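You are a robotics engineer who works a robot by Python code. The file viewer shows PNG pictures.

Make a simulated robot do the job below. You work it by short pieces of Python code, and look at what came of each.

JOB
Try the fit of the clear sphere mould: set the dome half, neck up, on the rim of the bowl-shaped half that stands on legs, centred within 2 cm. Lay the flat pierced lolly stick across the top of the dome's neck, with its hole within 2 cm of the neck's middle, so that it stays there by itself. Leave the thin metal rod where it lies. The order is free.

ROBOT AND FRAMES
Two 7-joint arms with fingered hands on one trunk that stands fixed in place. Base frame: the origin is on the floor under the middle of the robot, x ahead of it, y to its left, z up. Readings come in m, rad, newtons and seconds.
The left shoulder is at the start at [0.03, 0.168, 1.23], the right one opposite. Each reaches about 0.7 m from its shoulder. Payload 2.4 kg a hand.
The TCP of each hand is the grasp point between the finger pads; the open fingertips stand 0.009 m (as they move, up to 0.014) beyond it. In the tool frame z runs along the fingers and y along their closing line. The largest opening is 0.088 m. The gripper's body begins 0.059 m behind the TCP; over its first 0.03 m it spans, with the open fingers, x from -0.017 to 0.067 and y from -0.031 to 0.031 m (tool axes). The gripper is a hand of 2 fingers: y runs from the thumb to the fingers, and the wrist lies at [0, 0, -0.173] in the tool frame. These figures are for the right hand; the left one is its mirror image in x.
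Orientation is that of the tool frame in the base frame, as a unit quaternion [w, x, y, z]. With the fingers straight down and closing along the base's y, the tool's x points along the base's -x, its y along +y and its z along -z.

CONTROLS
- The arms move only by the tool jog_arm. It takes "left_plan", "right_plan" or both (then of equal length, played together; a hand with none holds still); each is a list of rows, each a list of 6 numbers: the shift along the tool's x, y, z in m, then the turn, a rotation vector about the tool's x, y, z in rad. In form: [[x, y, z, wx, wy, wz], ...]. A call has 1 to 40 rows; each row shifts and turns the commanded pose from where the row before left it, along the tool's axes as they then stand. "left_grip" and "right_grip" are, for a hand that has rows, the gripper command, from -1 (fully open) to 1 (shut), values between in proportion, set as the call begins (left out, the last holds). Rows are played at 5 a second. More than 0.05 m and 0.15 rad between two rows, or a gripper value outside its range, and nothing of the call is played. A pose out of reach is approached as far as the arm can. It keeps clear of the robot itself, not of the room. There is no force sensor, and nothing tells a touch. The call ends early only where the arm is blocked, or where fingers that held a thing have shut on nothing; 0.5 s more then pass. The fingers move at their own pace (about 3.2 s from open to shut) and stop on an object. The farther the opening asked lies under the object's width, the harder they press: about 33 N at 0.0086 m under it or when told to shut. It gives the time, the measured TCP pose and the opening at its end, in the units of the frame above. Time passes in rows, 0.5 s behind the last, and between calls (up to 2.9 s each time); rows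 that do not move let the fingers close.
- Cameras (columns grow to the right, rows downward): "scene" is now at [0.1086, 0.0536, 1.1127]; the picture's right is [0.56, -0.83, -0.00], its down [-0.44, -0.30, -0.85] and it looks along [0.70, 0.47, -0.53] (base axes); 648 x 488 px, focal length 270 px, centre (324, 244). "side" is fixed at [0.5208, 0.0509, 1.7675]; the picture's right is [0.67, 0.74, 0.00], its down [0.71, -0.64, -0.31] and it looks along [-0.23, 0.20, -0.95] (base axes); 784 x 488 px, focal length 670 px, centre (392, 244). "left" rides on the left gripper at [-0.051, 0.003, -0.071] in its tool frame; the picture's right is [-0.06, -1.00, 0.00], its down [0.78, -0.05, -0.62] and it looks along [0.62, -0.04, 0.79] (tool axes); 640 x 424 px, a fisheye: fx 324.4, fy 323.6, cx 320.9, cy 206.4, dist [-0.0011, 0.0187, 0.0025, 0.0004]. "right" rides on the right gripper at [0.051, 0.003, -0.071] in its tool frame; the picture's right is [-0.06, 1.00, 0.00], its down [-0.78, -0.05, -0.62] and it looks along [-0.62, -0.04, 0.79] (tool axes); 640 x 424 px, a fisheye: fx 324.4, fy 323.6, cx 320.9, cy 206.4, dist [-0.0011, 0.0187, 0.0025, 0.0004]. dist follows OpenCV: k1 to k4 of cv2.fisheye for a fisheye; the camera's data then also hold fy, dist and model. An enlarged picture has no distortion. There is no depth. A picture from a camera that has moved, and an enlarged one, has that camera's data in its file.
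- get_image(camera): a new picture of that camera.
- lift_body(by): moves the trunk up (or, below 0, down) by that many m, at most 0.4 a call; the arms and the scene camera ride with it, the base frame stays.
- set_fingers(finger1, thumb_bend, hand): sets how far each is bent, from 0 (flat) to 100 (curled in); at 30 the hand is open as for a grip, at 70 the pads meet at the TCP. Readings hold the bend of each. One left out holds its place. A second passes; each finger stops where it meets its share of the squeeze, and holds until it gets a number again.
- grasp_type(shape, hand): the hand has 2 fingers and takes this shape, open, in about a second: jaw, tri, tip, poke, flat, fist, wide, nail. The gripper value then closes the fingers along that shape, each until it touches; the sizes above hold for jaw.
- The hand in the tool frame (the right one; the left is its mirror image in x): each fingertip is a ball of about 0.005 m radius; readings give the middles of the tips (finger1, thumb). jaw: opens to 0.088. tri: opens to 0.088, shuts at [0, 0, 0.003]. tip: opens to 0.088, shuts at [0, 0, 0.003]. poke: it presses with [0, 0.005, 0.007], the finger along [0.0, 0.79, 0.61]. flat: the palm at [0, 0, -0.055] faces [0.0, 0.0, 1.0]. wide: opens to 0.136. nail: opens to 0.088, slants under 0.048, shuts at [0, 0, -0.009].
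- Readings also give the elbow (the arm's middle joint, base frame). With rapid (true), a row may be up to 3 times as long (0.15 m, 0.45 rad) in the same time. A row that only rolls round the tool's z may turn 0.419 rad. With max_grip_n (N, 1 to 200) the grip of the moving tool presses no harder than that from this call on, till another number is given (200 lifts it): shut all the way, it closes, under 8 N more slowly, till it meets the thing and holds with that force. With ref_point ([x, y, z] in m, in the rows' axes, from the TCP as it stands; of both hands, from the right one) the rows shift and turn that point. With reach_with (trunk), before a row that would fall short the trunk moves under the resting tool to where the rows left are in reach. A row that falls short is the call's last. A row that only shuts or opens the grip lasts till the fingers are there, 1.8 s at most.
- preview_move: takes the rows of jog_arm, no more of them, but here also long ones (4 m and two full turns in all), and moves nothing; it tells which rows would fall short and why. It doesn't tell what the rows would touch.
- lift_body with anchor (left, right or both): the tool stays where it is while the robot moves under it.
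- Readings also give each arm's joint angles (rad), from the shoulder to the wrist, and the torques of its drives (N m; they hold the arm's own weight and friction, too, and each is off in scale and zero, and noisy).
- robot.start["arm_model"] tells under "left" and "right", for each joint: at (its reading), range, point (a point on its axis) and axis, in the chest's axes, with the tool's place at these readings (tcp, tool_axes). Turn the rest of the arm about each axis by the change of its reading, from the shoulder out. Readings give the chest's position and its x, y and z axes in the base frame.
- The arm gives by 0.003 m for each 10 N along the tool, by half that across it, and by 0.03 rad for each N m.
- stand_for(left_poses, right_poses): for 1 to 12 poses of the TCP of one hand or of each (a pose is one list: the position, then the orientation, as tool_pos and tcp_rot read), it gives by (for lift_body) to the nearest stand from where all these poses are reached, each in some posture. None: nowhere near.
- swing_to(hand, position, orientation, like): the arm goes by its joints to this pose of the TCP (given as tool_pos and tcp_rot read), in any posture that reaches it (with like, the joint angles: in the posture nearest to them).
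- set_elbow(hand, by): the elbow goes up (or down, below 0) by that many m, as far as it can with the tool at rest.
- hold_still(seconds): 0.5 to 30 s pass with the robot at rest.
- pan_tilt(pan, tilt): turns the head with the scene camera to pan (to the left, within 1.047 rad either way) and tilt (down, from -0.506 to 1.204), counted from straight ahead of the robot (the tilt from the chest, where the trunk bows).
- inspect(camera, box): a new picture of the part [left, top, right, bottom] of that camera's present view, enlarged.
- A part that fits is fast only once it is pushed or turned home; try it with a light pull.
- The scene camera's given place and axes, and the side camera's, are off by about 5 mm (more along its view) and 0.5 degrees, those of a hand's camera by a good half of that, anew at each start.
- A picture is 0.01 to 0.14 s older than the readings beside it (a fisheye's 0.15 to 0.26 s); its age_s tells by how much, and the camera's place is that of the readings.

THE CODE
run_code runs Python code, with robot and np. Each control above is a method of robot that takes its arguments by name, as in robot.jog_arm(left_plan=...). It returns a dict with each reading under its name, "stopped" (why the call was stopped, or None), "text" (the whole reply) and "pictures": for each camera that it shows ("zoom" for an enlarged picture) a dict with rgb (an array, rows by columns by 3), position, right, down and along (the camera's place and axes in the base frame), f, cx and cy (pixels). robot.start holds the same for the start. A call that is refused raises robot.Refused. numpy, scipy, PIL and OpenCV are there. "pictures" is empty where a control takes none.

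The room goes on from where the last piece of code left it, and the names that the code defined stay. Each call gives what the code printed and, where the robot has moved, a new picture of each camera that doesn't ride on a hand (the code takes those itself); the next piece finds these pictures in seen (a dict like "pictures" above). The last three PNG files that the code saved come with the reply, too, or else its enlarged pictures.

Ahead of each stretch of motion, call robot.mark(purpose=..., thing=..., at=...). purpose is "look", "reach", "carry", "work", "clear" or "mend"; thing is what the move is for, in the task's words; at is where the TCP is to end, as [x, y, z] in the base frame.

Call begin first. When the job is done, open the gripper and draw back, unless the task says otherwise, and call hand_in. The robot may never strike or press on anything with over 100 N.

Request:
begin()

```text
The code runs in /workdir/runs/start0.
clock: 0.0
left_tool_pos: [0.2842, 0.3932, 1.1457]
left_tcp_rot: [-0.001, 0.0, 1.0, -0.002]
left_finger_gap: 0.0878
left_shape: jaw
left_bend: [30.0, 30.0]
left_fingertips: [[-0.0005, 0.0486, 0.0033], [-0.0001, -0.0496, 0.0032]]
left_joint angles: [0.182, 1.456, 0.297, 1.897, 1.6, -2.019, 1.895]
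left_joint torques: [3.11, 7.77, 2.6, 0.23, 0.01, 0.04, 0.01]
left_elbow: [0.0588, 0.4365, 1.2124]
right_tool_pos: [0.3582, 0.0012, 1.161]
right_tcp_rot: [0.0, -0.001, 1.0, -0.001]
right_finger_gap: 0.0878
right_shape: jaw
right_bend: [30.0, 30.0]
right_fingertips: [[-0.0003, 0.0495, 0.0038], [0.0001, -0.0495, 0.0031]]
right_joint angles: [1.559, 0.288, -1.117, 1.733, 1.588, -2.011, -0.134]
right_joint torques: [9.86, 0.45, 3.4, -0.3, -0.12, 0.01, -0.04]
right_elbow: [0.2973, -0.2206, 1.2285]
trunk travel left (down, up): [-0.459, 0.39]
chest position: [0.0134, 0.0015, 1.231]
chest axes: [[0.999, 0.0003, -0.0444], [-0.0004, 1.0, -0.0016], [0.0444, 0.0016, 0.999]]
head pan, tilt: [0.593, 0.557]
at 0 s; pictures: scene, side
```

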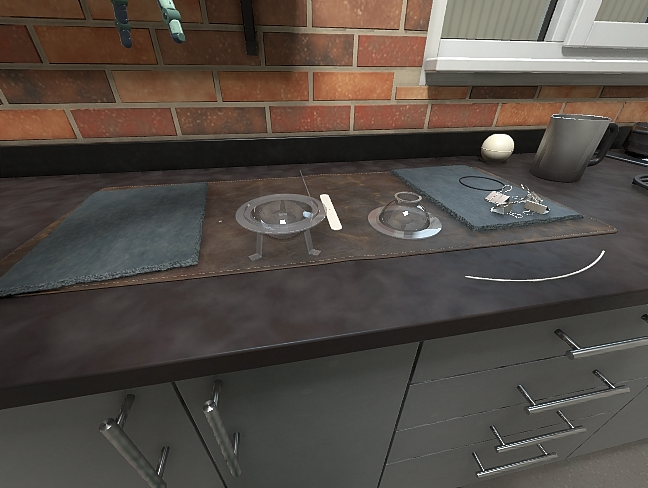

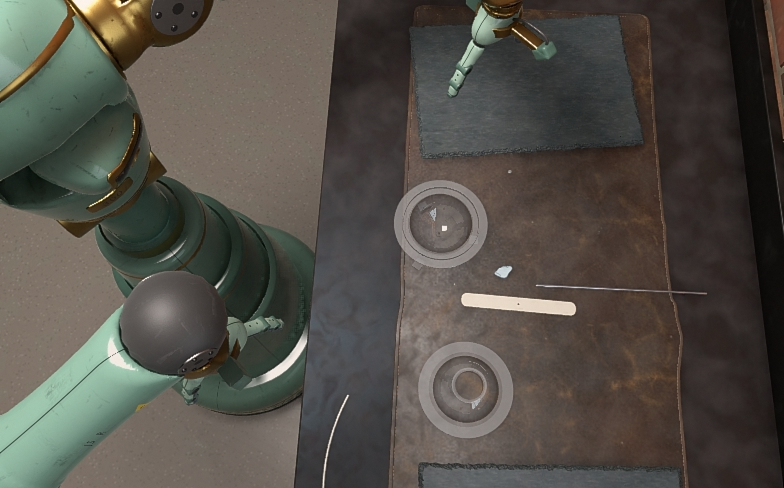

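```python
import json
from PIL import Image
print(robot.start.keys())
print(robot.start['arm_model'])
for k,p in robot.start['pictures'].items():
    print(k,{a:(b if a!='rgb' else b.shape) for a,b in p.items()})
P0=robot.start['pictures']
r=robot.inspect(camera='scene',box=[220,160,360,270]); zs1=r['pictures']['zoom']
print({a:(b if a!='rgb' else b.shape) for a,b in zs1.items()})
r=robot.inspect(camera='scene',box=[350,165,460,250]); zs2=r['pictures']['zoom']
r=robot.inspect(camera='side',box=[380,160,620,450]); zd1=r['pictures']['zoom']
```

```text
dict_keys(['stopped', 'text', 'clock', 'left_tool_pos', 'left_tcp_rot', 'left_finger_gap', 'left_shape', 'left_bend', 'left_fingertips', 'left_joint angles', 'left_joint torques', 'left_elbow', 'right_tool_pos', 'right_tcp_rot', 'right_finger_gap', 'right_shape', 'right_bend', 'right_fingertips', 'right_joint angles', 'right_joint torques', 'right_elbow', 'trunk travel left (down, up)', 'chest position', 'chest axes', 'head pan, tilt', 'pictures', 'arm_model'])
{'left': {'at': [0.18204, 1.45543, 0.29653, 1.89752, 1.60012, -2.02022, 1.89578], 'range': [[-1.15192, 2.96706], [-0.40143, 2.56563], [-2.56563, 2.56563], [0.03491, 2.51327], [-2.86234, 2.86234], [-2.00713, 2.00713], [-3.00197, 3.00197]], 'point': [[0.0164, 0.1018, 0.0004], [0.0164, 0.1659, 0.0005], [0.0181, 0.2465, -0.0085], [0.0464, 0.4354, -0.0169], [0.1213, 0.4386, 0.022], [0.2627, 0.3898, 0.1022], [0.2652, 0.3899, 0.0473]], 'axis': [[0.0001, -1.0, -0.0016], [0.9829, -0.0002, 0.1839], [-0.0211, -0.9935, 0.1115], [0.462, -0.1086, -0.8802], [-0.8329, 0.2877, -0.4727], [-0.318, -0.948, -0.0167], [-0.0461, -0.0022, 0.9989]], 'slides': [False, False, False, False, False, False, False], 'tcp': [0.2707, 0.3901, -0.0707], 'tool_axes': [[-0.9989, -0.001, -0.0461], [-0.0011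, 1.0, 0.0021], [0.0461, 0.0022, -0.9989]]}, 'right': {'at': [1.55858, 0.2885, -1.11701, 1.73364, 1.58842, -2.01149, -0.13491], 'range': [[-1.15192, 2.96706], [-0.40143, 2.56563], [-2.56563, 2.56563], [0.03491, 2.51327], [-2.86234, 2.86234], [-2.00713, 2.00713], [-3.00197, 3.00197]], 'point': [[0.0164, -0.1057, 0.0001], [0.0164, -0.1698, 0.0], [0.0942, -0.1928, -0.0007], [0.2828, -0.223, 0.0095], [0.318, -0.1554, 0.0458], [0.3351, -0.0033, 0.1193], [0.3376, -0.0033, 0.0643]], 'axis': [[0.0001, -1.0, -0.0016], [-0.0093, 0.0016, -1.0], [0.9586, -0.2845, -0.0094], [-0.1163, -0.4216, 0.8993], [0.1009, 0.8957, 0.433], [0.99, -0.1337, 0.0458], [0.0465, 0.0015, -0.9989]], 'slides': [False, False, False, False, False, False, False], 'tcp': [0.3431, -0.0031, -0.0536], 'tool_axes': [[-0.9989, -0.0008, -0.0465], [-0.0009, 1.0, 0.0014], [0.0465, 0.0015, -0.9989]]}}
scene {'position': array([0.1086, 0.0536, 1.1127]), 'right': array([ 5.594e-01, -8.289e-01, -3.000e-04]), 'down': array([-0.4404, -0.2969, -0.8473]), 'along': array([ 0.7022,  0.4741, -0.5312]), 'f': 270.1, 'cx': 324.0, 'cy': 244.0, 'age_s': 0.051, 'rgb': (488, 648, 3)}
right {'position': array([0.3068, 0.0056, 1.2329]), 'right': array([ 0.0594,  0.9983, -0.002 ]), 'down': array([ 0.7851, -0.0454,  0.6177]), 'along': array([ 0.6166, -0.0383, -0.7864]), 'f': 324.4, 'cx': 320.9, 'cy': 206.4, 'fy': 323.6, 'dist': array([-0.0011,  0.0187,  0.0025,  0.0004]), 'model': 'fisheye', 'age_s': 0.175, 'rgb': (424, 640, 3)}
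left {'position': array([0.335 , 0.3964, 1.2156]), 'right': array([ 0.0627, -0.998 ,  0.0024]), 'down': array([-0.7831, -0.0477,  0.62  ]), 'along': array([-0.6187, -0.0407, -0.7846]), 'f': 324.4, 'cx': 320.9, 'cy': 206.4, 'fy': 323.6, 'dist': array([-0.0011,  0.0187,  0.0025,  0.0004]), 'model': 'fisheye', 'age_s': 0.21, 'rgb': (424, 640, 3)}
side {'position': array([0.5208, 0.0509, 1.7675]), 'right': array([0.6697, 0.7426, 0.    ]), 'down': array([ 0.7071, -0.6377, -0.3055]), 'along': array([-0.2268,  0.2046, -0.9522]), 'f': 670.4, 'cx': 392.0, 'cy': 244.0, 'age_s': 0.026, 'rgb': (488, 784, 3)}
{'position': array([0.1086, 0.0536, 1.1127]), 'right': array([ 5.594e-01, -8.289e-01, -3.000e-04]), 'down': array([-0.4404, -0.2969, -0.8473]), 'along': array([ 0.7022,  0.4741, -0.5312]), 'f': 1198.3, 'cx': 474.8, 'cy': 372.7, 'age_s': 0.051, 'rgb': (488, 648, 3)}
at 0 s; pictures: 002_zoom.png, 003_zoom.png, 004_zoom.png
```

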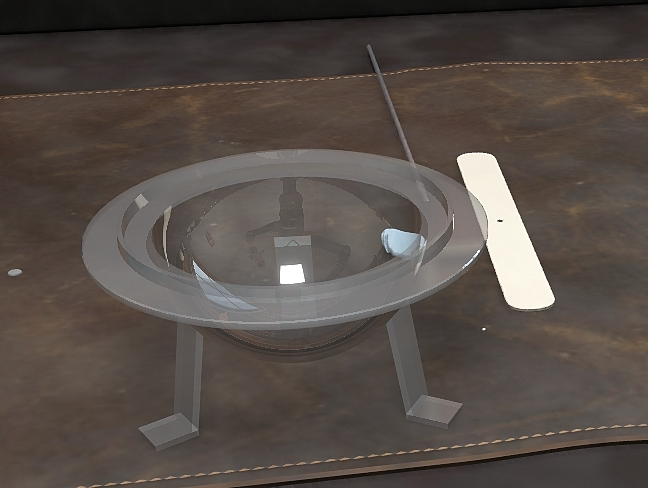

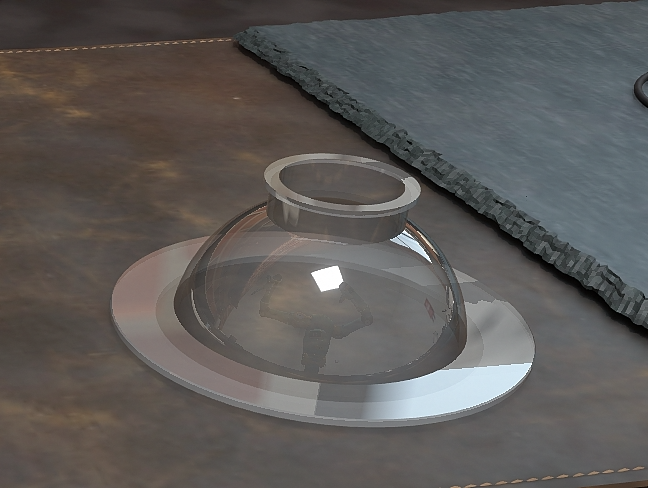

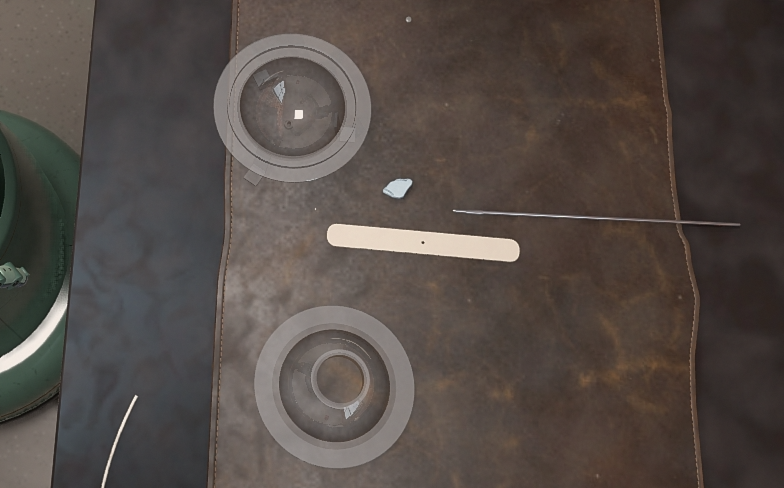

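```python
r=robot.inspect(camera='side',box=[380,170,510,280]); zd2=r['pictures']['zoom']
r=robot.inspect(camera='side',box=[405,335,530,445]); zd3=r['pictures']['zoom']
r=robot.inspect(camera='side',box=[450,255,590,335]); zd4=r['pictures']['zoom']
for z in (zs1,zs2,zd1,zd2,zd3,zd4): print(z['f'],z['cx'],z['cy'],z['rgb'].shape)
```

```text
1198.3 474.8 372.7 (488, 648, 3)
1550.8 -141.0 453.6 (488, 648, 3)
1128.1 210.3 141.4 (488, 784, 3)
2974.1 156.9 328.3 (488, 784, 3)
2974.1 57.1 -403.7 (488, 784, 3)
3754.2 -324.8 -41.6 (488, 784, 3)
at 0 s; pictures: 005_zoom.png, 006_zoom.png, 007_zoom.png
```

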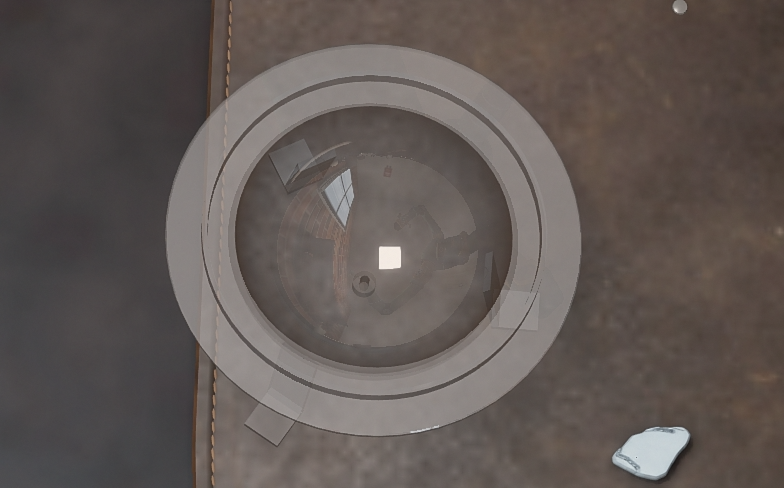

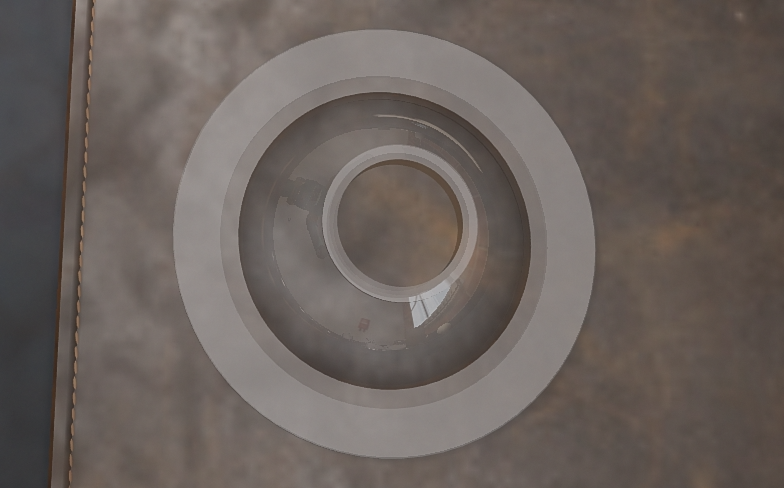

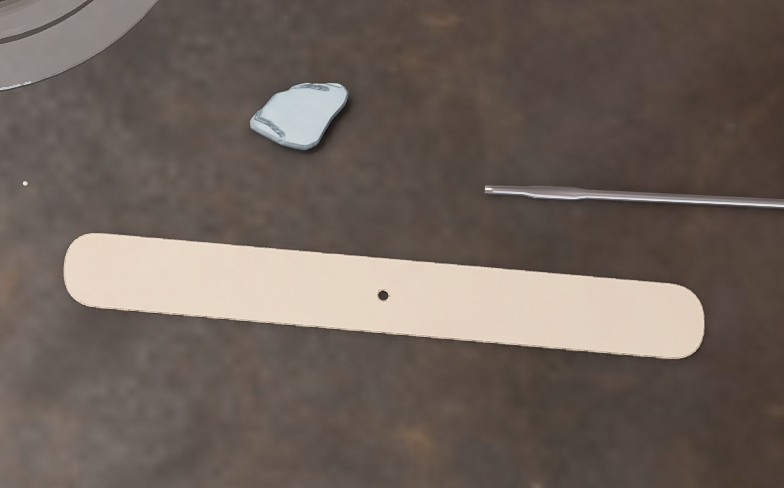

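```python
hr=robot.get_image(camera='right')['pictures']['right']
hl=robot.get_image(camera='left')['pictures']['left']
Image.fromarray(hr['rgb']).save('hr.png');Image.fromarray(hl['rgb']).save('hl.png')
```

```text
at 0 s; pictures: hr.png, hl.png
```

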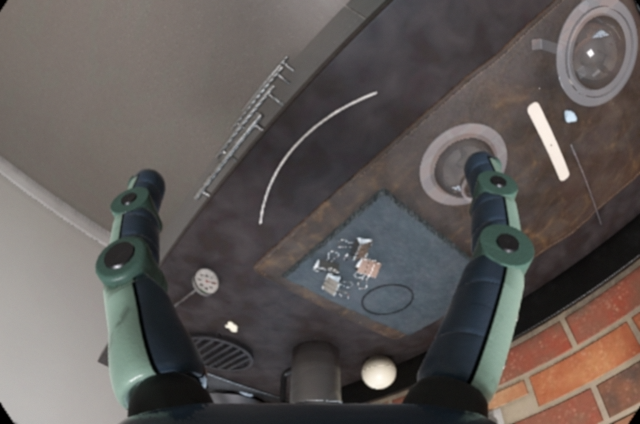

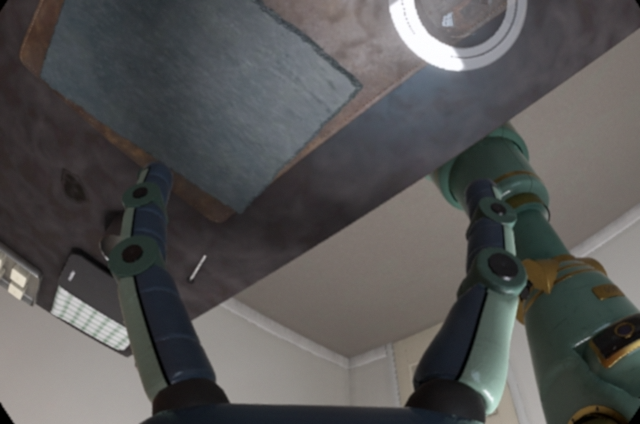

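```python
import cv2
from scipy.optimize import least_squares
from scipy.spatial.transform import Rotation as Rot
def axes(c): return np.array([c['right'],c['down'],c['along']],float)
def ray(c,u,v):
    if c.get('model')=='fisheye':
        K=np.array([[c['f'],0,c['cx']],[0,c['fy'],c['cy']],[0,0,1]])
        x,y=cv2.fisheye.undistortPoints(np.array([[[u,v]]],float),K,np.array(c['dist'],float))[0,0]
    else:
        x=(u-c['cx'])/c['f'];y=(v-c['cy'])/c['f']
    d=np.array([x,y,1])@axes(c); return np.array(c['position'],float),d/np.linalg.norm(d)
def proj(c,P):
    P=np.atleast_2d(P); q=(P-np.array(c['position']))@axes(c).T
    if c.get('model')=='fisheye':
        r=np.hypot(q[:,0],q[:,1]);th=np.arctan2(r,q[:,2]);k=c['dist']
        td=th*(1+k[0]*th**2+k[1]*th**4+k[2]*th**6+k[3]*th**8)
        return np.c_[c['cx']+c['f']*td*q[:,0]/r,c['cy']+c['fy']*td*q[:,1]/r]
    return np.c_[c['cx']+c['f']*q[:,0]/q[:,2],c['cy']+c['f']*q[:,1]/q[:,2]]
def tri(obs):
    A=np.zeros((3,3));b=np.zeros(3);R=[]
    for c,u,v in obs:
        o,d=ray(c,u,v);M=np.eye(3)-np.outer(d,d);A+=M;b+=M@o;R.append((o,M))
    p=np.linalg.solve(A,b);return p,[round(float(np.linalg.norm(M@(p-o))),4) for o,M in R]
def onz(c,u,v,z):
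    o,d=ray(c,u,v);return o+d*(z-o[2])/d[2]
np.set_printoptions(precision=4,suppress=True)
print('hole',tri([(zs1,500,220.5),(zd4,383,295)]))
print('dot',tri([(zs1,484,329),(zd4,25,183.5)]))
print('dot2',tri([(zs1,15,272),(zd2,680,6)]))
print('rod end',tri([(zs1,369,45),(zd1,740,225)]))
print('stick far',tri([(zs1,476,153),(zd4,704,321)]), tri([(zs1,476,153),(zd4,704,321),(hr,564,180)]))
print('stick near',tri([(zs1,532,309),(zd4,64,270)]),tri([(zs1,532,309),(zd4,64,270),(hr,532,102)]))
def fitcirc(obs,x0):
    def res(x):
        out=[]
        for c,pts in obs:
            t=np.linspace(0,2*np.pi,2000)
            C=proj(c,np.c_[x[0]+x[3]*np.cos(t),x[1]+x[3]*np.sin(t),np.full_like(t,x[2])])
            dist=np.linalg.norm(x[:3]-c['position'])
            for p in pts:
                i=np.argmin(np.linalg.norm(C-p,axis=1)); i=min(i,1998)
                tt=C[i+1]-C[i];tt/=np.linalg.norm(tt)
                e=np.array(p)-C[i]
                out.append((tt[0]*e[1]-tt[1]*e[0])*dist/c['f'])
        return np.array(out)
    s=least_squares(res,x0,x_scale=0.01,diff_step=1e-5);return s.x,np.abs(s.fun).max()
print('bowl flange',fitcirc([(zs1,[(82,245),(285,149),(488,228),(285,327)]),(zd2,[(166,238),(372,44),(581,243),(375,436)])],[.36,.29,.9,.06]))
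print('bowl ring',fitcirc([(zs1,[(122,224),(290,163),(448,218),(285,286)]),(zd2,[(207,238),(372,76),(541,243),(375,396)])],[.36,.29,.9,.05]))
print('dome flange',fitcirc([(zs2,[(111,302),(535,350),(350,422),(200,388),(190,239)]),(zd3,[(174,235),(380,29),(595,250),(388,457)])],[.5,.17,.85,.06]))
print('neck lip',fitcirc([(zs2,[(264,175),(335,153),(421,191),(350,211)]),(zd3,[(323,220),(398,144),(477,226),(400,302)])],[.5,.17,.9,.02]))
print('neck inner',fitcirc([(zs2,[(279,175),(335,159),(406,189),(350,205)]),(zd3,[(337,221),(398,159),(463,226),(400,288)])],[.5,.17,.9,.02]))
```

```text
hole (array([0.4893, 0.3015, 0.9034]), [0.0031, 0.0031])
dot (array([0.4132, 0.2584, 0.9018]), [0.0027, 0.0027])
dot2 (array([0.3477, 0.4295, 0.9028]), [0.0021, 0.0021])
rod end (array([0.6464, 0.4951, 0.9049]), [0.0037, 0.0037])
stick far (array([0.5445, 0.3519, 0.9039]), [0.004, 0.004]) (array([0.5421, 0.3522, 0.9026]), [0.0055, 0.0038, 0.0044])
stick near (array([0.4343, 0.2511, 0.9022]), [0.0023, 0.0023]) (array([0.429 , 0.2511, 0.9025]), [0.0051, 0.0049, 0.0079])
bowl flange (array([0.3505, 0.2878, 0.9578, 0.0602]), np.float64(0.0028769994096440265))
bowl ring (array([0.3505, 0.2879, 0.9607, 0.0482]), np.float64(0.0027385984672315795))
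dome flange (array([0.5209, 0.1731, 0.9054, 0.06  ]), np.float64(0.0035435404609659195))
neck lip (array([ 0.5207,  0.1736,  0.9484, -0.0216]), np.float64(0.00396669816108055))
neck inner (array([0.5208, 0.1736, 0.9483, 0.0177]), np.float64(0.0038325783716346875))
at 0 s; pictures: none, as the robot has not moved
```

```python
def Rdown(yaw):  # yaw about base z from the start orientation
    return Rot.from_euler('z',yaw,degrees=True)*Rot.from_quat([0,1,0,0])
def q_of(R): x,y,z,w=R.as_quat(); return [float(w),float(x),float(y),float(z)]
def R_of(q): return Rot.from_quat([q[1],q[2],q[3],q[0]])
q=q_of(Rdown(42.5))
poses=[[.52,.173,.95]+q,[.52,.173,1.03]+q,[.35,.288,1.04]+q,[.35,.288,1.0]+q,[.489,.30,.905]+q,[.489,.30,1.03]+q]
print(robot.stand_for(left_poses=poses)['text'])
print(robot.stand_for(right_poses=poses[:4])['text'])
zf1=robot.inspect(camera='scene',box=[95,0,205,82])['pictures']['zoom']
zf2=robot.inspect(camera='side',box=[430,10,575,100])['pictures']['zoom']
zf3=robot.inspect(camera='side',box=[160,305,320,410])['pictures']['zoom']
```

```text
by: -0.1
by: None
at 0 s; pictures: scene, side, 012_zoom.png, 013_zoom.png, 014_zoom.png
```

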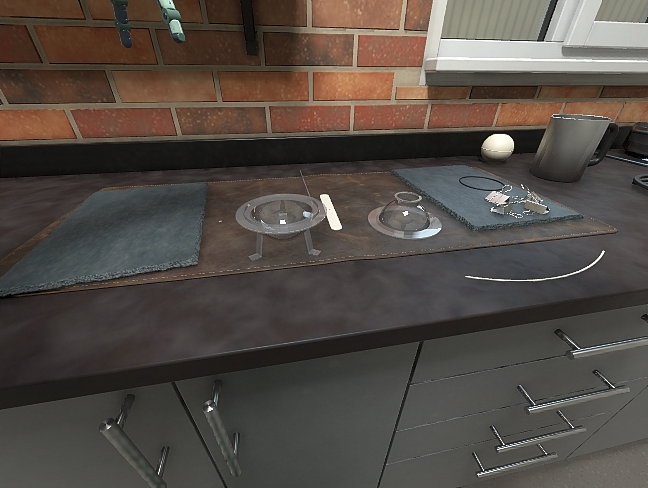

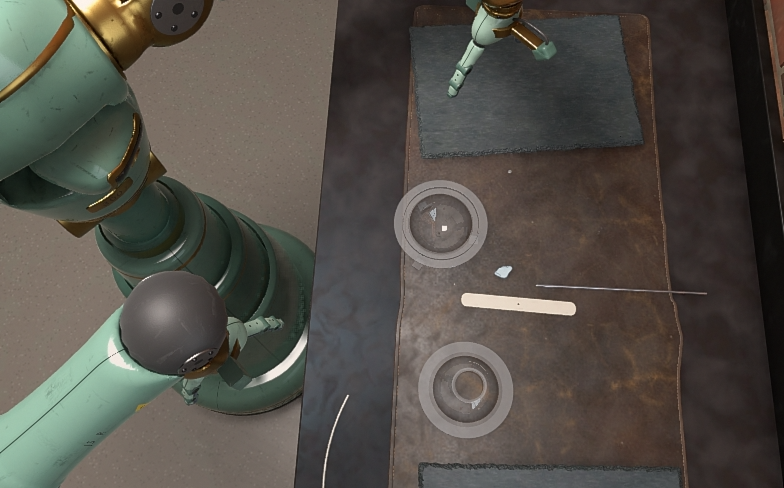

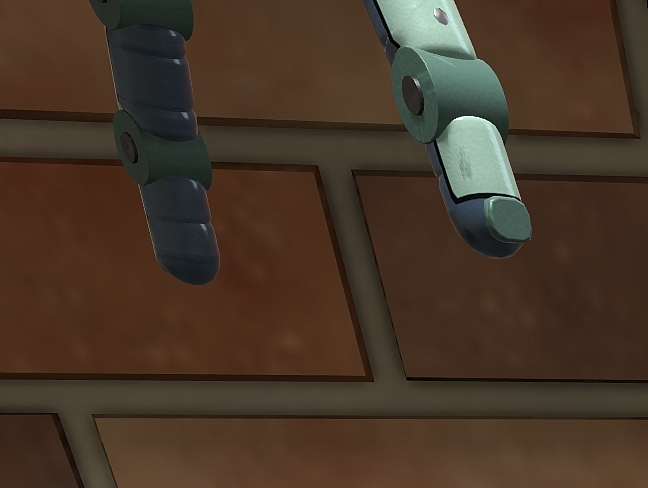

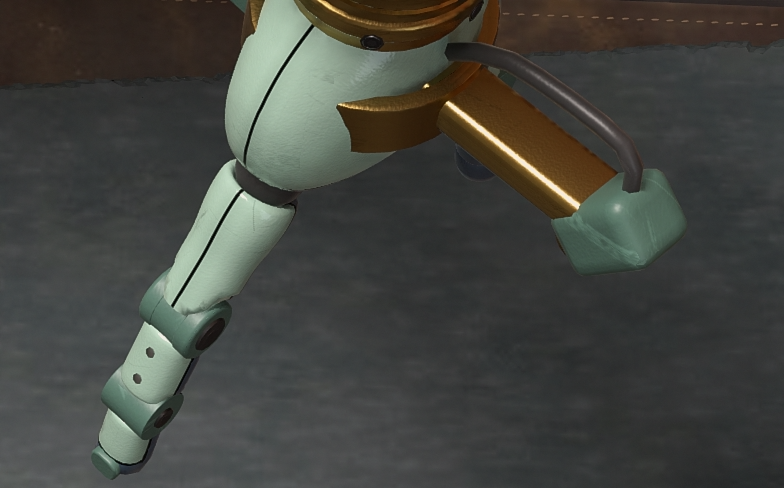

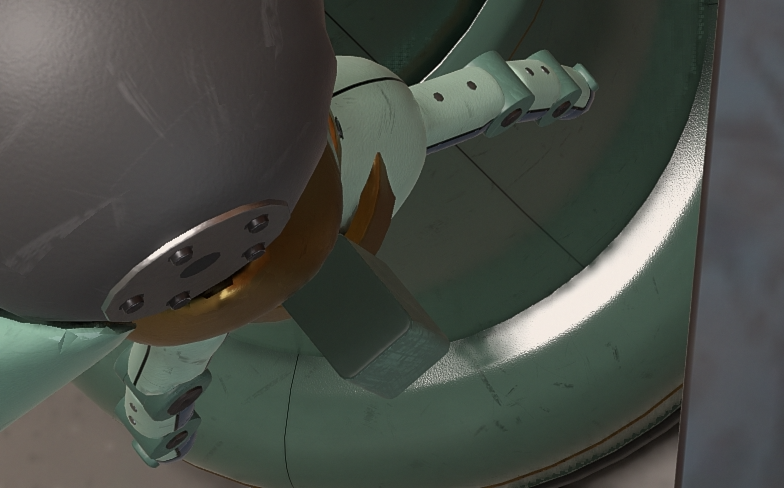

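```python
S=robot.start
def tips(r,h='left'):
    return np.array(r[h+'_tool_pos'])+R_of(r[h+'_tcp_rot']).apply(np.array(r[h+'_fingertips']))
print(tips(S),tips(S,'right'))
print('scene',proj(zf1,tips(S)),zf1['f'])
print('side L',proj(zf2,tips(S)),zf2['f'])
print('side R',proj(zf3,tips(S,'right')),zf3['f'])
print('hl',proj(hl,tips(S)),'hr',proj(hr,tips(S,'right')))
AM=S['arm_model']['left']
def fk(qj,chest=None,cax=None):
    chest=np.array(S['chest position'] if chest is None else chest);cax=np.array(S['chest axes'] if cax is None else cax)
    R=np.eye(3);t=np.zeros(3);pts=[]
    for i in range(7):
        a=np.array(AM['axis'][i]);p=np.array(AM['point'][i])
        pts.append(R@p+t)
        Ri=Rot.from_rotvec(a/np.linalg.norm(a)*(qj[i]-AM['at'][i])).as_matrix()
        t=R@(p-Ri@p)+t;R=R@Ri
    tcp=R@np.array(AM['tcp'])+t;Rt=R@np.array(AM['tool_axes']).T
    return chest+cax.T@tcp,cax.T@Rt,[chest+cax.T@p for p in pts]
print(fk(S['left_joint angles']))
zr1=robot.inspect(camera='right',box=[500,0,640,190])['pictures']['zoom']
zr2=robot.inspect(camera='right',box=[400,100,590,225])['pictures']['zoom']
zl1=robot.inspect(camera='left',box=[340,0,540,130])['pictures']['zoom']
for z in (zr1,zr2,zl1): print({a:(b if a!='rgb' else b.shape) for a,b in z.items()})
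```

```text
[[0.2847 0.4418 1.1422]
 [0.2843 0.3436 1.1427]] [[ 0.3584  0.0507  1.1571]
 [ 0.3582 -0.0483  1.158 ]]
scene [[132.4103 250.5984]
 [425.8255 210.2154]] 1591.2
side L [[451.6402 146.106 ]
 [ 96.1659 431.9236]] 3624.7
side R [[549.3188  78.3616]
 [145.5252 418.4619]] 3115.7
hl [[155.5616 178.3333]
 [482.6298 196.6849]] hr [[480.7274 178.7783]
 [158.6301 195.3159]]
(array([0.2808, 0.3917, 1.148 ]), array([[-0.9999, -0.0013,  0.0033],
       [-0.0012,  1.    ,  0.0007],
       [-0.0033,  0.0006, -0.9999]]), [array([0.0298, 0.1033, 1.2305]), array([0.0297, 0.1674, 1.2305]), array([0.031 , 0.248 , 1.2214]), array([0.0588, 0.4369, 1.2115]), array([0.1353, 0.4402, 1.2471]), array([0.2802, 0.3917, 1.321 ]), array([0.2803, 0.3917, 1.2661])])
{'position': array([0.3068, 0.0056, 1.2329]), 'right': array([ 0.0594,  0.9983, -0.002 ]), 'down': array([ 0.7851, -0.0454,  0.6177]), 'along': array([ 0.6166, -0.0383, -0.7864]), 'f': 306.5, 'cx': -17.4, 'cy': 657.1, 'age_s': 0.175, 'rgb': (640, 640, 3)}
{'position': array([0.3068, 0.0056, 1.2329]), 'right': array([ 0.0594,  0.9983, -0.002 ]), 'down': array([ 0.7851, -0.0454,  0.6177]), 'along': array([ 0.6166, -0.0383, -0.7864]), 'f': 727.1, 'cx': -181.1, 'cy': 455.3, 'age_s': 0.175, 'rgb': (640, 640, 3)}
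{'position': array([0.335 , 0.3964, 1.2156]), 'right': array([ 0.0627, -0.998 ,  0.0024]), 'down': array([-0.7831, -0.0477,  0.62  ]), 'along': array([-0.6187, -0.0407, -0.7846]), 'f': 721.3, 'cx': -43.4, 'cy': 729.2, 'age_s': 0.21, 'rgb': (640, 640, 3)}
at 0 s; pictures: 016_zoom.png, 017_zoom.png, 018_zoom.png
```

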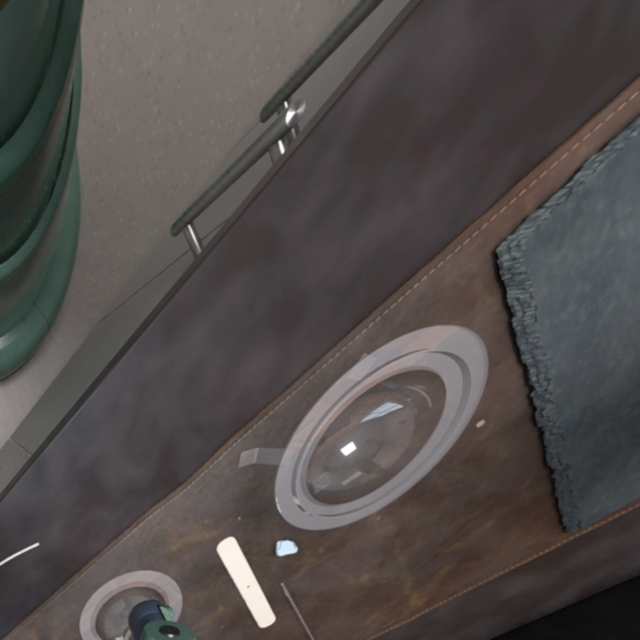

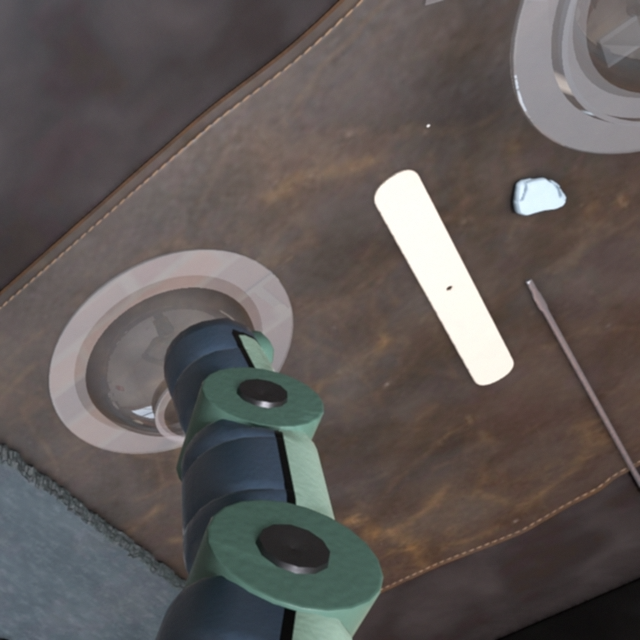

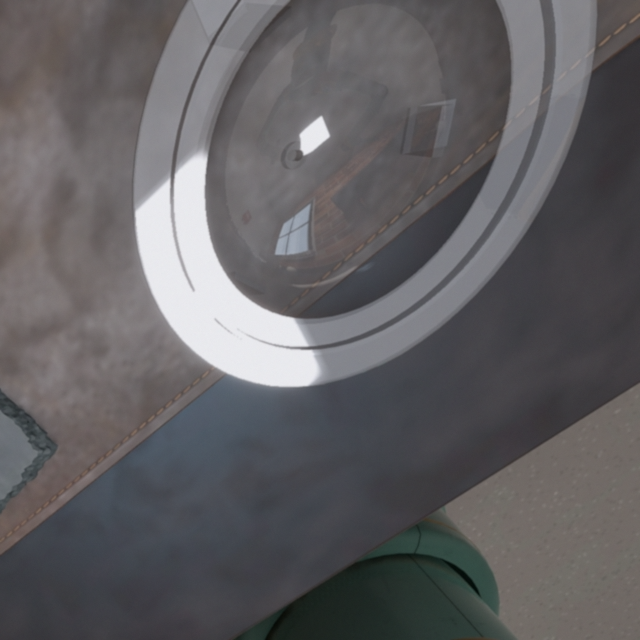

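```python
def draw(c,Ps,name,col=(255,0,0),scale=1,rad=2):
    im=c['rgb'].copy()
    if scale!=1: im=cv2.resize(im,None,fx=scale,fy=scale,interpolation=cv2.INTER_CUBIC)
    for u,v in proj(c,Ps):
        if abs(u)<5000 and abs(v)<5000: cv2.circle(im,(int(round(u*scale)),int(round(v*scale))),rad,col,-1)
    Image.fromarray(im).save(name)
def ballpts(c,P,r=0.005,n=24):
    out=[]
    for p in np.atleast_2d(P):
        d=p-c['position'];d/=np.linalg.norm(d);a=np.cross(d,[0.3,0.2,1]);a/=np.linalg.norm(a);b=np.cross(d,a)
        out+= [p]+[p+r*(np.cos(t)*a+np.sin(t)*b) for t in np.linspace(0,2*np.pi,n,endpoint=False)]
    return np.array(out)
zl2=robot.inspect(camera='left',box=[110,140,200,230])['pictures']['zoom']
zl3=robot.inspect(camera='left',box=[440,155,530,245])['pictures']['zoom']
draw(zl2,ballpts(zl2,tips(S)),'a.png');draw(zl3,ballpts(zl3,tips(S)),'b.png')
print(proj(zl2,tips(S)),proj(zl3,tips(S)),zl2['f'],zl3['f'])
zs3=robot.inspect(camera='scene',box=[375,180,440,228])['pictures']['zoom']
Image.fromarray(cv2.resize(zs3['rgb'],None,fx=1.5,fy=1.5,interpolation=cv2.INTER_CUBIC)).save('c.png');print(zs3['f'],zs3['cx'],zs3['cy'])
```

```text
[[ 355.0145  292.0832]
 [2221.8819  397.7944]] [[-1628.2789   195.9872]
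 [  274.4622   303.7297]] 1691.3 1723.8
2692.8 -508.4 642.8
at 0 s; pictures: a.png, b.png, c.png
```

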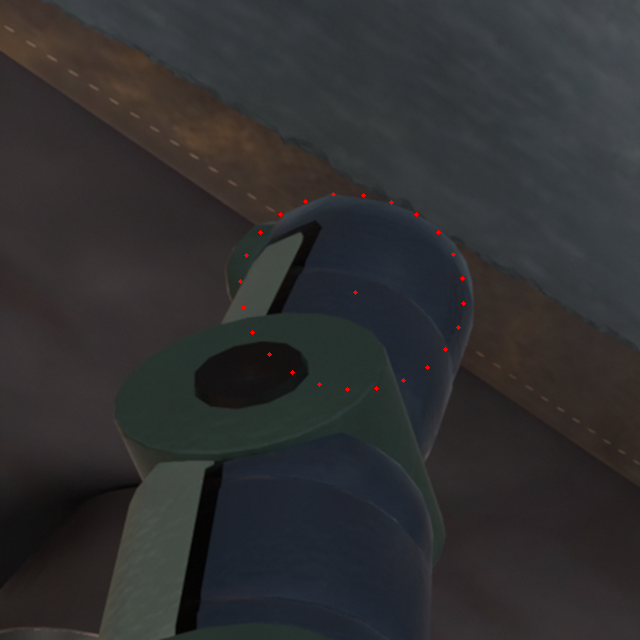

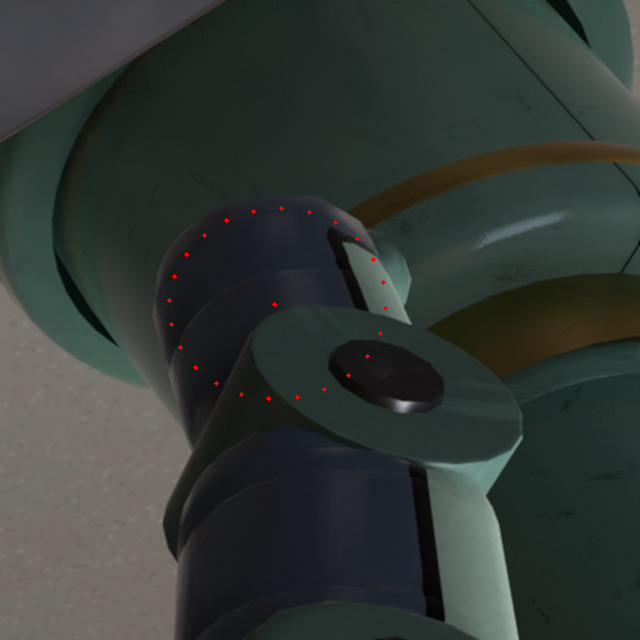

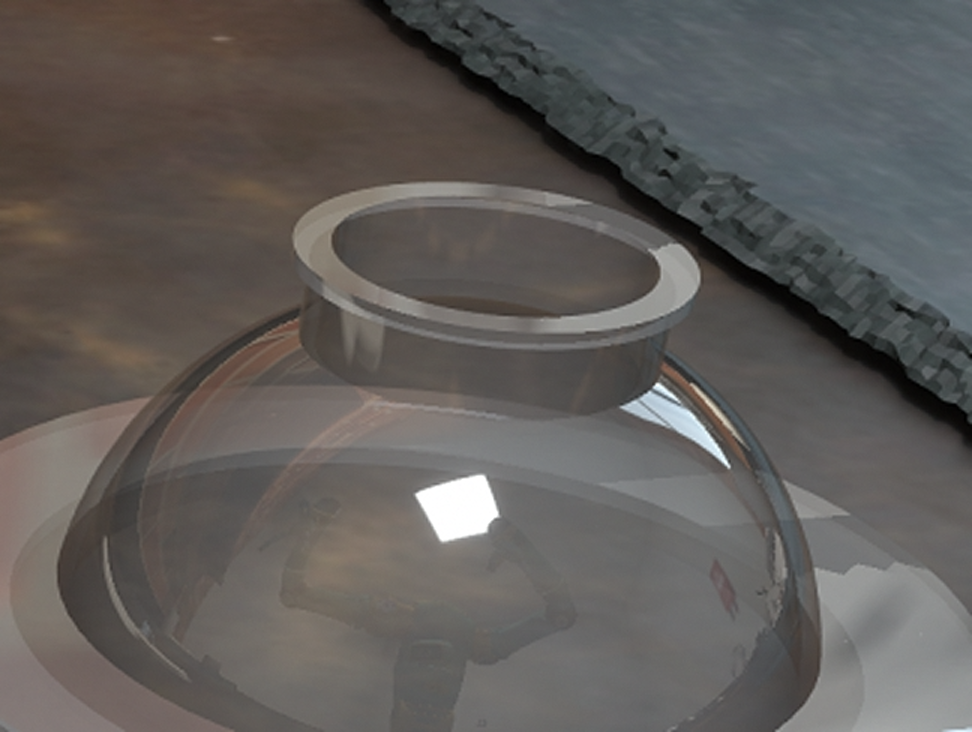

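```python
def adj(c,x):
    c2=dict(c);A=axes(c)
    u,_,vt=np.linalg.svd(A);A=u@vt
    c2['position']=np.array(c['position'])+np.array(x[:3])@A
    A2=Rot.from_rotvec(x[3:6]).as_matrix().T@A
    c2['right'],c2['down'],c2['along']=A2;return c2
TL=tips(S);TR=tips(S,'right')
known=[('scene',zf1,187,255,TL[0],.001),('scene',zf1,490,226,TL[1],.001),
 ('side',zf2,476,158,TL[0],.001),('side',zf2,124,452,TL[1],.001),('side',zf3,573,98,TR[0],.0012),('side',zf3,165,440,TR[1],.0012),
 ('left',zl2,361,297,TL[0],.0005),('left',zl3,269,295,TL[1],.0005),('right',hr,481,167,TR[0],.001),('right',hr,148,184,TR[1],.001)]
pobs={'hole':[('scene',zs1,500,220.5),('side',zd4,383,295),('right',zr2,449.5,287.5)],
 'dot':[('scene',zs1,484,329),('side',zd4,25,183.5),('right',zr2,428,125.5)],
 'dot2':[('scene',zs1,15,272),('side',zd2,680,6),('right',zr1,480,423.5)],
 'rodfar':[('scene',zs1,369,45),('side',zd1,740,225)],
 'rodnear':[('side',zd4,486,189),('right',zr2,529,282)],
 'sfar':[('scene',zs1,476,153),('side',zd4,704,321),('right',zr2,497,380)],
 'snear':[('scene',zs1,532,308),('side',zd4,64,270),('right',zr2,391,176)]}
cobs={'bowl':[('scene',zs1,[(82,245),(285,149),(488,228),(285,324)]),('side',zd2,[(166,238),(372,44),(581,243),(375,435)]),('left',zl1,[(134,200),(296,387),(190,350),(597,20),(480,285),(170,35)]),('right',zr1,[(274,495),(320,530),(488,360),(440,324)])],
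 'ring':[('scene',zs1,[(122,224),(290,163),(448,218),(285,286)]),('side',zd2,[(207,238),(372,76),(541,243),(375,396)])],
 'dome':[('scene',zs2,[(111,302),(535,350),(350,420),(200,386),(190,239)]),('side',zd3,[(174,235),(380,29),(595,250),(388,457)]),('right',zr2,[(50,378),(205,249),(293,320),(135,454)])],
 'lip':[('scene',zs2,[(264,175),(335,153),(421,191),(350,211)]),('side',zd3,[(323,220),(398,144),(477,226),(400,302)])]}
c0={'bowl':[.3505,.2878,.9578,.06],'ring':[.3505,.2878,.96,.048],'dome':[.521,.173,.905,.06],'lip':[.521,.173,.948,.0216]}
cams=['scene','side','left','right']
prior={'scene':[.005,.005,.008]+[.007]*3,'side':[.005,.005,.008]+[.007]*3,'left':[.0025,.0025,.004]+[.004]*3,'right':[.0025,.0025,.004]+[.004]*3}
tt_=np.linspace(0,2*np.pi,720)
def circres(c,x,pts):
    C=proj(c,np.c_[x[0]+x[3]*np.cos(tt_),x[1]+x[3]*np.sin(tt_),np.full_like(tt_,x[2])])
    dist=(x[:3]-c['position'])@c['along'];out=[]
    M=(C[1:]+C[:-1])/2
    for p in pts:
        i=np.argmin(np.linalg.norm(M-p,axis=1))
        t=C[i+1]-C[i];t/=np.linalg.norm(t);e=np.array(p)-C[i]
        out.append((t[0]*e[1]-t[1]*e[0])*dist/c['f'])
    return out
def BA():
    pk=list(pobs);ck=list(cobs)
    x0=np.r_[np.zeros(6*len(cams)),np.concatenate([tri([o[1:] for o in pobs[k]])[0] for k in pk]),np.concatenate([c0[k] for k in ck])]
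    n=6*len(cams);m=n+3*len(pk)
    def res(x):
        X={k:x[6*i:6*i+6] for i,k in enumerate(cams)};out=[]
        for k in cams: out+=list(X[k]/prior[k])
        for k,c,u,v,P,s in known:
            o,d=ray(adj(c,X[k]),u,v);out+=list(np.cross(d,P-o)/s)
        for i,name in enumerate(pk):
            P=x[n+3*i:n+3*i+3]
            for k,c,u,v in pobs[name]:
                o,d=ray(adj(c,X[k]),u,v);out+=list(np.cross(d,P-o)/.0007)
        for i,name in enumerate(ck):
            for k,c,pts in cobs[name]:
                out+=[e/.0007 for e in circres(adj(c,X[k]),x[m+4*i:m+4*i+4],pts)]
        return np.array(out)
    s=least_squares(res,x0,x_scale=.005,loss='soft_l1',f_scale=2);x=s.x
    sd=np.sqrt(np.diag(np.linalg.inv(s.jac.T@s.jac)))
    X={k:x[6*i:6*i+6] for i,k in enumerate(cams)}
    Pt={k:x[n+3*i:n+3*i+3] for i,k in enumerate(pk)};Ci={k:x[m+4*i:m+4*i+4] for i,k in enumerate(ck)}
    print('rms',np.sqrt(np.mean(s.fun**2)),np.abs(s.fun).max())
    for k in X:print(k,X[k])
    for i,k in enumerate(pk):print(k,Pt[k],sd[n+3*i:n+3*i+3])
    for i,k in enumerate(ck):print(k,Ci[k],sd[m+4*i:m+4*i+3])
    return X,Pt,Ci
X,Pt,Ci=BA()
```

```text
rms 0.5008013236273486 3.365300202777527
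scene [-0.0051 -0.0001 -0.0026  0.0014 -0.0028 -0.0084]
side [-0.0018 -0.003   0.0018  0.0008 -0.0048  0.0024]
left [-0.0001  0.0001 -0.0007 -0.0006  0.0002  0.0017]
right [ 0.0016  0.003   0.0033  0.0001  0.0026 -0.0007]
hole [0.4811 0.3011 0.9069] [0.001  0.0011 0.0016]
dot [0.4055 0.258  0.9057] [0.0009 0.001  0.0015]
dot2 [0.34   0.4277 0.9053] [0.0009 0.0014 0.0015]
rodfar [0.6369 0.494  0.9076] [0.0016 0.002  0.0022]
rodnear [0.4796 0.3367 0.908 ] [0.0011 0.0013 0.002 ]
sfar [0.536  0.3511 0.9071] [0.0012 0.0013 0.0017]
snear [0.4262 0.2507 0.9065] [0.001  0.001  0.0015]
bowl [0.343  0.2868 0.9615 0.0597] [0.0007 0.0006 0.001 ]
ring [0.3431 0.287  0.9645 0.0479] [0.0008 0.0008 0.0014]
dome [0.5132 0.174  0.9099 0.0595] [0.001  0.0008 0.0016]
lip [0.5132 0.174  0.9514 0.0209] [0.001  0.0008 0.0015]
at 0 s; pictures: none, as the robot has not moved
```

```python
def rows_between(p,R,wps):
    rows=[]
    p=np.array(p,float)
    for p2,R2 in wps:
        p2=np.array(p2,float)
        rows.append([float(a) for a in np.r_[R.inv().apply(p2-p),(R.inv()*R2).as_rotvec()]]);p,R=p2,R2
    return rows
p0=np.array(S['left_tool_pos']);R0=R_of(S['left_tcp_rot'])
for yaw in (42.4,0,-137.6):
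    Rg=Rdown(yaw)
    W=[[.513,.174,1.0],[.513,.174,.953],[.513,.174,1.0],[.343,.287,1.04],[.343,.287,1.01],[.343,.287,1.05],[.481,.301,.97],[.481,.301,.91],[.481,.301,1.0],[.343,.287,1.04]]
    print(yaw,robot.preview_move(left_plan=rows_between(p0,R0,[(w,Rg) for w in W]))['text'])
    print([robot.stand_for(left_poses=[w+q_of(Rg)])['by'] for w in W])
```

```text
42.4 left hand would fall short: row 1, 2, 3, 4, 7, 8, 9 (row 1: joint 1, 2 at its end (1 is at the shoulder); short by 0.06 m and 0.122 rad; another posture of the arm reaches the last pose; with reach_with the robot looks for a place from which the rows are in reach)
left fingertips at the last pose, as now bent (base frame): [[0.309, 0.323, 1.037], [0.375, 0.25, 1.037]]
[-0.1, -0.1, -0.1, 0.0, 0.0, 0.0, -0.1, -0.2, -0.1, 0.0]
0 left hand would fall short: row 1, 2, 3, 4, 7, 8, 9 (row 1: joint 1, 2 at its end (1 is at the shoulder); short by 0.06 m and 0.0 rad; another posture of the arm reaches the last pose; with reach_with the robot looks for a place from which the rows are in reach)
left fingertips at the last pose, as now bent (base frame): [[0.342, 0.336, 1.038], [0.342, 0.237, 1.037]]
[-0.1, -0.1, -0.1, 0.0, 0.0, 0.0, -0.1, -0.2, -0.1, 0.0]
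-137.6 left hand would fall short: row 1, 2, 3, 4, 7, 8, 9 (row 1: joint 1, 2 at its end (1 is at the shoulder); short by 0.061 m and 0.401 rad; another posture of the arm reaches the last pose; with reach_with the robot looks for a place from which the rows are in reach)
left fingertips at the last pose, as now bent (base frame): [[0.375, 0.251, 1.037], [0.308, 0.324, 1.037]]
[-0.1, -0.1, -0.1, 0.0, 0.0, 0.0, -0.1, -0.2, -0.1, 0.0]
at 0 s; pictures: scene, side
```

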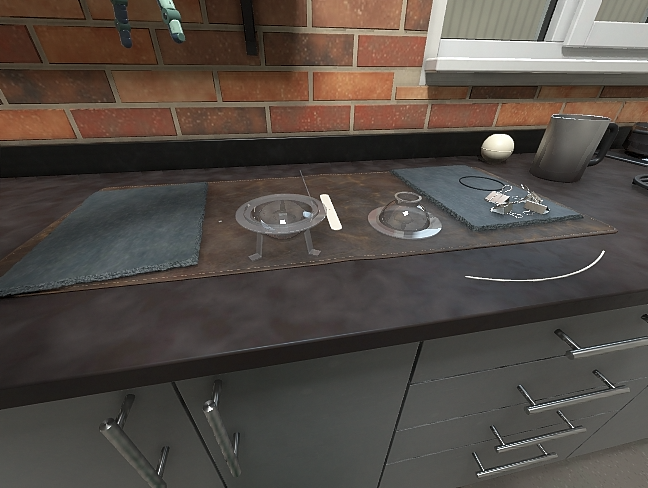

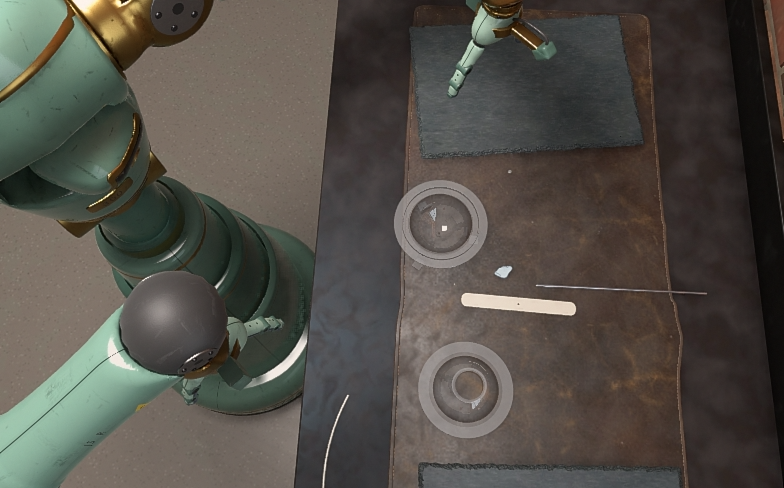

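```python
lo=np.array(AM['range'])[:,0];hi=np.array(AM['range'])[:,1]
def ik(p,R,q0,chest=None,cax=None,w=0.003):
    def res(q):
        P,Rt,_=fk(q,chest,cax);u,_,vt=np.linalg.svd(Rt)
        return np.r_[(P-p),0.2*(Rot.from_matrix(u@vt)*R.inv()).as_rotvec(),w*(q-q0)]
    s=least_squares(res,np.clip(q0,lo+1e-3,hi-1e-3),bounds=(lo,hi));return s.x,np.linalg.norm(s.fun[:3]),np.linalg.norm(s.fun[3:6])/.2
q0=np.array(S['left_joint angles'])
for e in (0.035,0.2,0.3,0.5,0.8,1.0):
    q_=q0.copy();q_[3]=e;pts=fk(q_)[2];print(e,np.linalg.norm(pts[5]-pts[1]))
off=p0-fk(q0)[0]
for dz in (0,-.05,-.08,-.1,-.13):
    print('dz',dz);q_=q0
    for w in W:
        q_,e1,e2=ik(np.array(w)-off,Rdown(42.4),q_,np.array(S['chest position'])+[0,0,dz])
        print(w,q_.round(2),round(e1,4),round(e2,3))
for x in (.46,.48,.50,.52,.54,.56,.6):
    print(x,[robot.stand_for(left_poses=[[x,.17,z]+q_of(Rdown(42.4))])['by'] for z in (.85,.9,.95,1.0,1.05)])
```

```text
0.035 0.5207987817023696
0.2 0.522811162896528
0.3 0.522302487491124
0.5 0.5173793321315787
0.8 0.5003473623666596
1.0 0.48272767757933743
dz 0
[0.513, 0.174, 1.0] [ 1.1   0.28 -0.56  1.    0.65 -1.88  2.61] 0.0001 0.001
[0.513, 0.174, 0.953] [ 1.04  0.26 -0.58  0.92  0.63 -1.75  2.58] 0.0 0.0
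[0.513, 0.174, 1.0] [ 1.1   0.28 -0.56  1.    0.65 -1.88  2.61] 0.0 0.0
[0.343, 0.287, 1.04] [ 0.62  1.01 -0.35  1.98  1.23 -2.01  2.9 ] 0.0001 0.0
[0.343, 0.287, 1.01] [ 0.54  1.01 -0.37  1.97  1.18 -1.92  2.88] 0.0 0.0
[0.343, 0.287, 1.05] [ 0.67  1.04 -0.39  1.98  1.27 -2.01  2.92] 0.0 0.0
[0.481, 0.301, 0.97] [ 1.02  0.65 -0.69  1.08  0.93 -1.73  2.47] 0.0001 0.0
[0.481, 0.301, 0.91] [ 0.95  0.6  -0.72  0.94  0.89 -1.57  2.42] 0.0 0.0
[0.481, 0.301, 1.0] [ 1.07  0.67 -0.68  1.12  0.95 -1.81  2.49] 0.0 0.0
[0.343, 0.287, 1.04] [ 0.71  1.11 -0.51  1.98  1.31 -1.9   2.94] 0.0001 0.0
dz -0.05
[0.513, 0.174, 1.0] [ 1.19  0.29 -0.56  1.03  0.69 -1.99  2.63] 0.0001 0.001
[0.513, 0.174, 0.953] [ 1.11  0.29 -0.58  1.    0.67 -1.88  2.62] 0.0 0.0
[0.513, 0.174, 1.0] [ 1.19  0.29 -0.56  1.03  0.69 -1.99  2.63] 0.0 0.0
[0.343, 0.287, 1.04] [ 0.9   1.12 -0.55  1.97  1.43 -2.01  2.98] 0.0001 0.0
[0.343, 0.287, 1.01] [ 0.82  1.14 -0.57  1.98  1.38 -1.91  2.96] 0.0 0.0
[0.343, 0.287, 1.05] [ 0.97  1.14 -0.6   1.97  1.47 -2.01  2.99] 0.0 0.0
[0.481, 0.301, 0.97] [ 1.18  0.74 -0.87  1.14  1.11 -1.77  2.55] 0.0001 0.0
[0.481, 0.301, 0.91] [ 1.08  0.7  -0.9   1.06  1.08 -1.63  2.51] 0.0 0.0
[0.481, 0.301, 1.0] [ 1.24  0.74 -0.86  1.15  1.12 -1.84  2.56] 0.0 0.0
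[0.343, 0.287, 1.04] [ 1.07  1.21 -0.78  1.97  1.5  -1.9   2.99] 0.0001 0.0
dz -0.08
[0.513, 0.174, 1.0] [ 1.28  0.33 -0.66  1.02  0.82 -2.01  2.68] 0.0001 0.001
[0.513, 0.174, 0.953] [ 1.19  0.33 -0.68  1.02  0.8  -1.91  2.67] 0.0 0.0
[0.513, 0.174, 1.0] [ 1.28  0.33 -0.66  1.02  0.82 -2.01  2.68] 0.0 0.0
[0.343, 0.287, 1.04] [ 1.12  1.17 -0.71  1.95  1.54 -2.01  3.  ] 0.0002 0.001
[0.343, 0.287, 1.01] [ 1.04  1.19 -0.74  1.97  1.49 -1.91  2.99] 0.0 0.0
[0.343, 0.287, 1.05] [ 1.2   1.18 -0.77  1.94  1.57 -2.01  3.  ] 0.0007 0.004
[0.481, 0.301, 0.97] [ 1.31  0.78 -1.01  1.15  1.23 -1.78  2.58] 0.0001 0.0
[0.481, 0.301, 0.91] [ 1.19  0.76 -1.03  1.11  1.2  -1.64  2.56] 0.0 0.0
[0.481, 0.301, 1.0] [ 1.37  0.77 -1.    1.14  1.24 -1.85  2.58] 0.0 0.0
[0.343, 0.287, 1.04] [ 1.3   1.23 -0.95  1.95  1.59 -1.91  3.  ] 0.0002 0.001
dz -0.1
[0.513, 0.174, 1.0] [ 1.36  0.36 -0.75  1.01  0.93 -2.01  2.72] 0.0001 0.001
[0.513, 0.174, 0.953] [ 1.26  0.37 -0.77  1.03  0.91 -1.92  2.71] 0.0 0.0
[0.513, 0.174, 1.0] [ 1.36  0.35 -0.75  1.01  0.93 -2.01  2.71] 0.0 0.0
[0.343, 0.287, 1.04] [ 1.28  1.19 -0.84  1.92  1.6  -2.01  3.  ] 0.0011 0.006
[0.343, 0.287, 1.01] [ 1.2   1.22 -0.87  1.96  1.56 -1.91  3.  ] 0.0 0.0
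[0.343, 0.287, 1.05] [ 1.55  1.23 -1.14  1.91  1.68 -1.93  3.  ] 0.0006 0.004
[0.481, 0.301, 0.97] [ 1.5   0.82 -1.3   1.14  1.42 -1.71  2.61] 0.0001 0.0
[0.481, 0.301, 0.91] [ 1.38  0.81 -1.33  1.13  1.4  -1.57  2.6 ] 0.0 0.0
[0.481, 0.301, 1.0] [ 1.56  0.81 -1.29  1.13  1.43 -1.78  2.61] 0.0 0.0
[0.343, 0.287, 1.04] [ 1.61  1.25 -1.25  1.93  1.68 -1.87  3.  ] 0.0001 0.0
dz -0.13
[0.513, 0.174, 1.0] [ 1.47  0.38 -0.87  0.97  1.06 -2.01  2.74] 0.0001 0.001
[0.513, 0.174, 0.953] [ 1.37  0.4  -0.88  1.02  1.04 -1.93  2.75] 0.0 0.0
[0.513, 0.174, 1.0] [ 1.47  0.38 -0.87  0.97  1.06 -2.01  2.74] 0.0 0.0
[0.343, 0.287, 1.04] [ 1.69  1.22 -1.24  1.88  1.73 -1.95  3.  ] 0.0006 0.003
[0.343, 0.287, 1.01] [ 1.63  1.25 -1.27  1.93  1.69 -1.86  3.  ] 0.0 0.0
[0.343, 0.287, 1.05] [ 1.8   1.22 -1.34  1.86  1.76 -1.94  3.  ] 0.0001 0.001
[0.481, 0.301, 0.97] [ 1.66  0.82 -1.47  1.13  1.54 -1.71  2.61] 0.0001 0.0
[0.481, 0.301, 0.91] [ 1.54  0.83 -1.5   1.14  1.52 -1.57  2.62] 0.0 0.0
[0.481, 0.301, 1.0] [ 1.72  0.8  -1.46  1.09  1.55 -1.77  2.6 ] 0.0 0.0
[0.343, 0.287, 1.04] [ 1.82  1.23 -1.39  1.88  1.76 -1.9   3.  ] 0.0001 0.0
0.46 [-0.2, -0.2, -0.1, -0.1, 0.0]
0.48 [-0.3, -0.2, -0.1, -0.1, 0.0]
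0.5 [-0.3, -0.2, -0.2, -0.1, 0.0]
0.52 [-0.3, -0.2, -0.2, -0.1, 0.0]
0.54 [-0.3, -0.2, -0.2, None, None]
0.56 [-0.3, None, None, None, None]
0.6 [None, None, None, None, None]
at 0 s; pictures: scene, side
```

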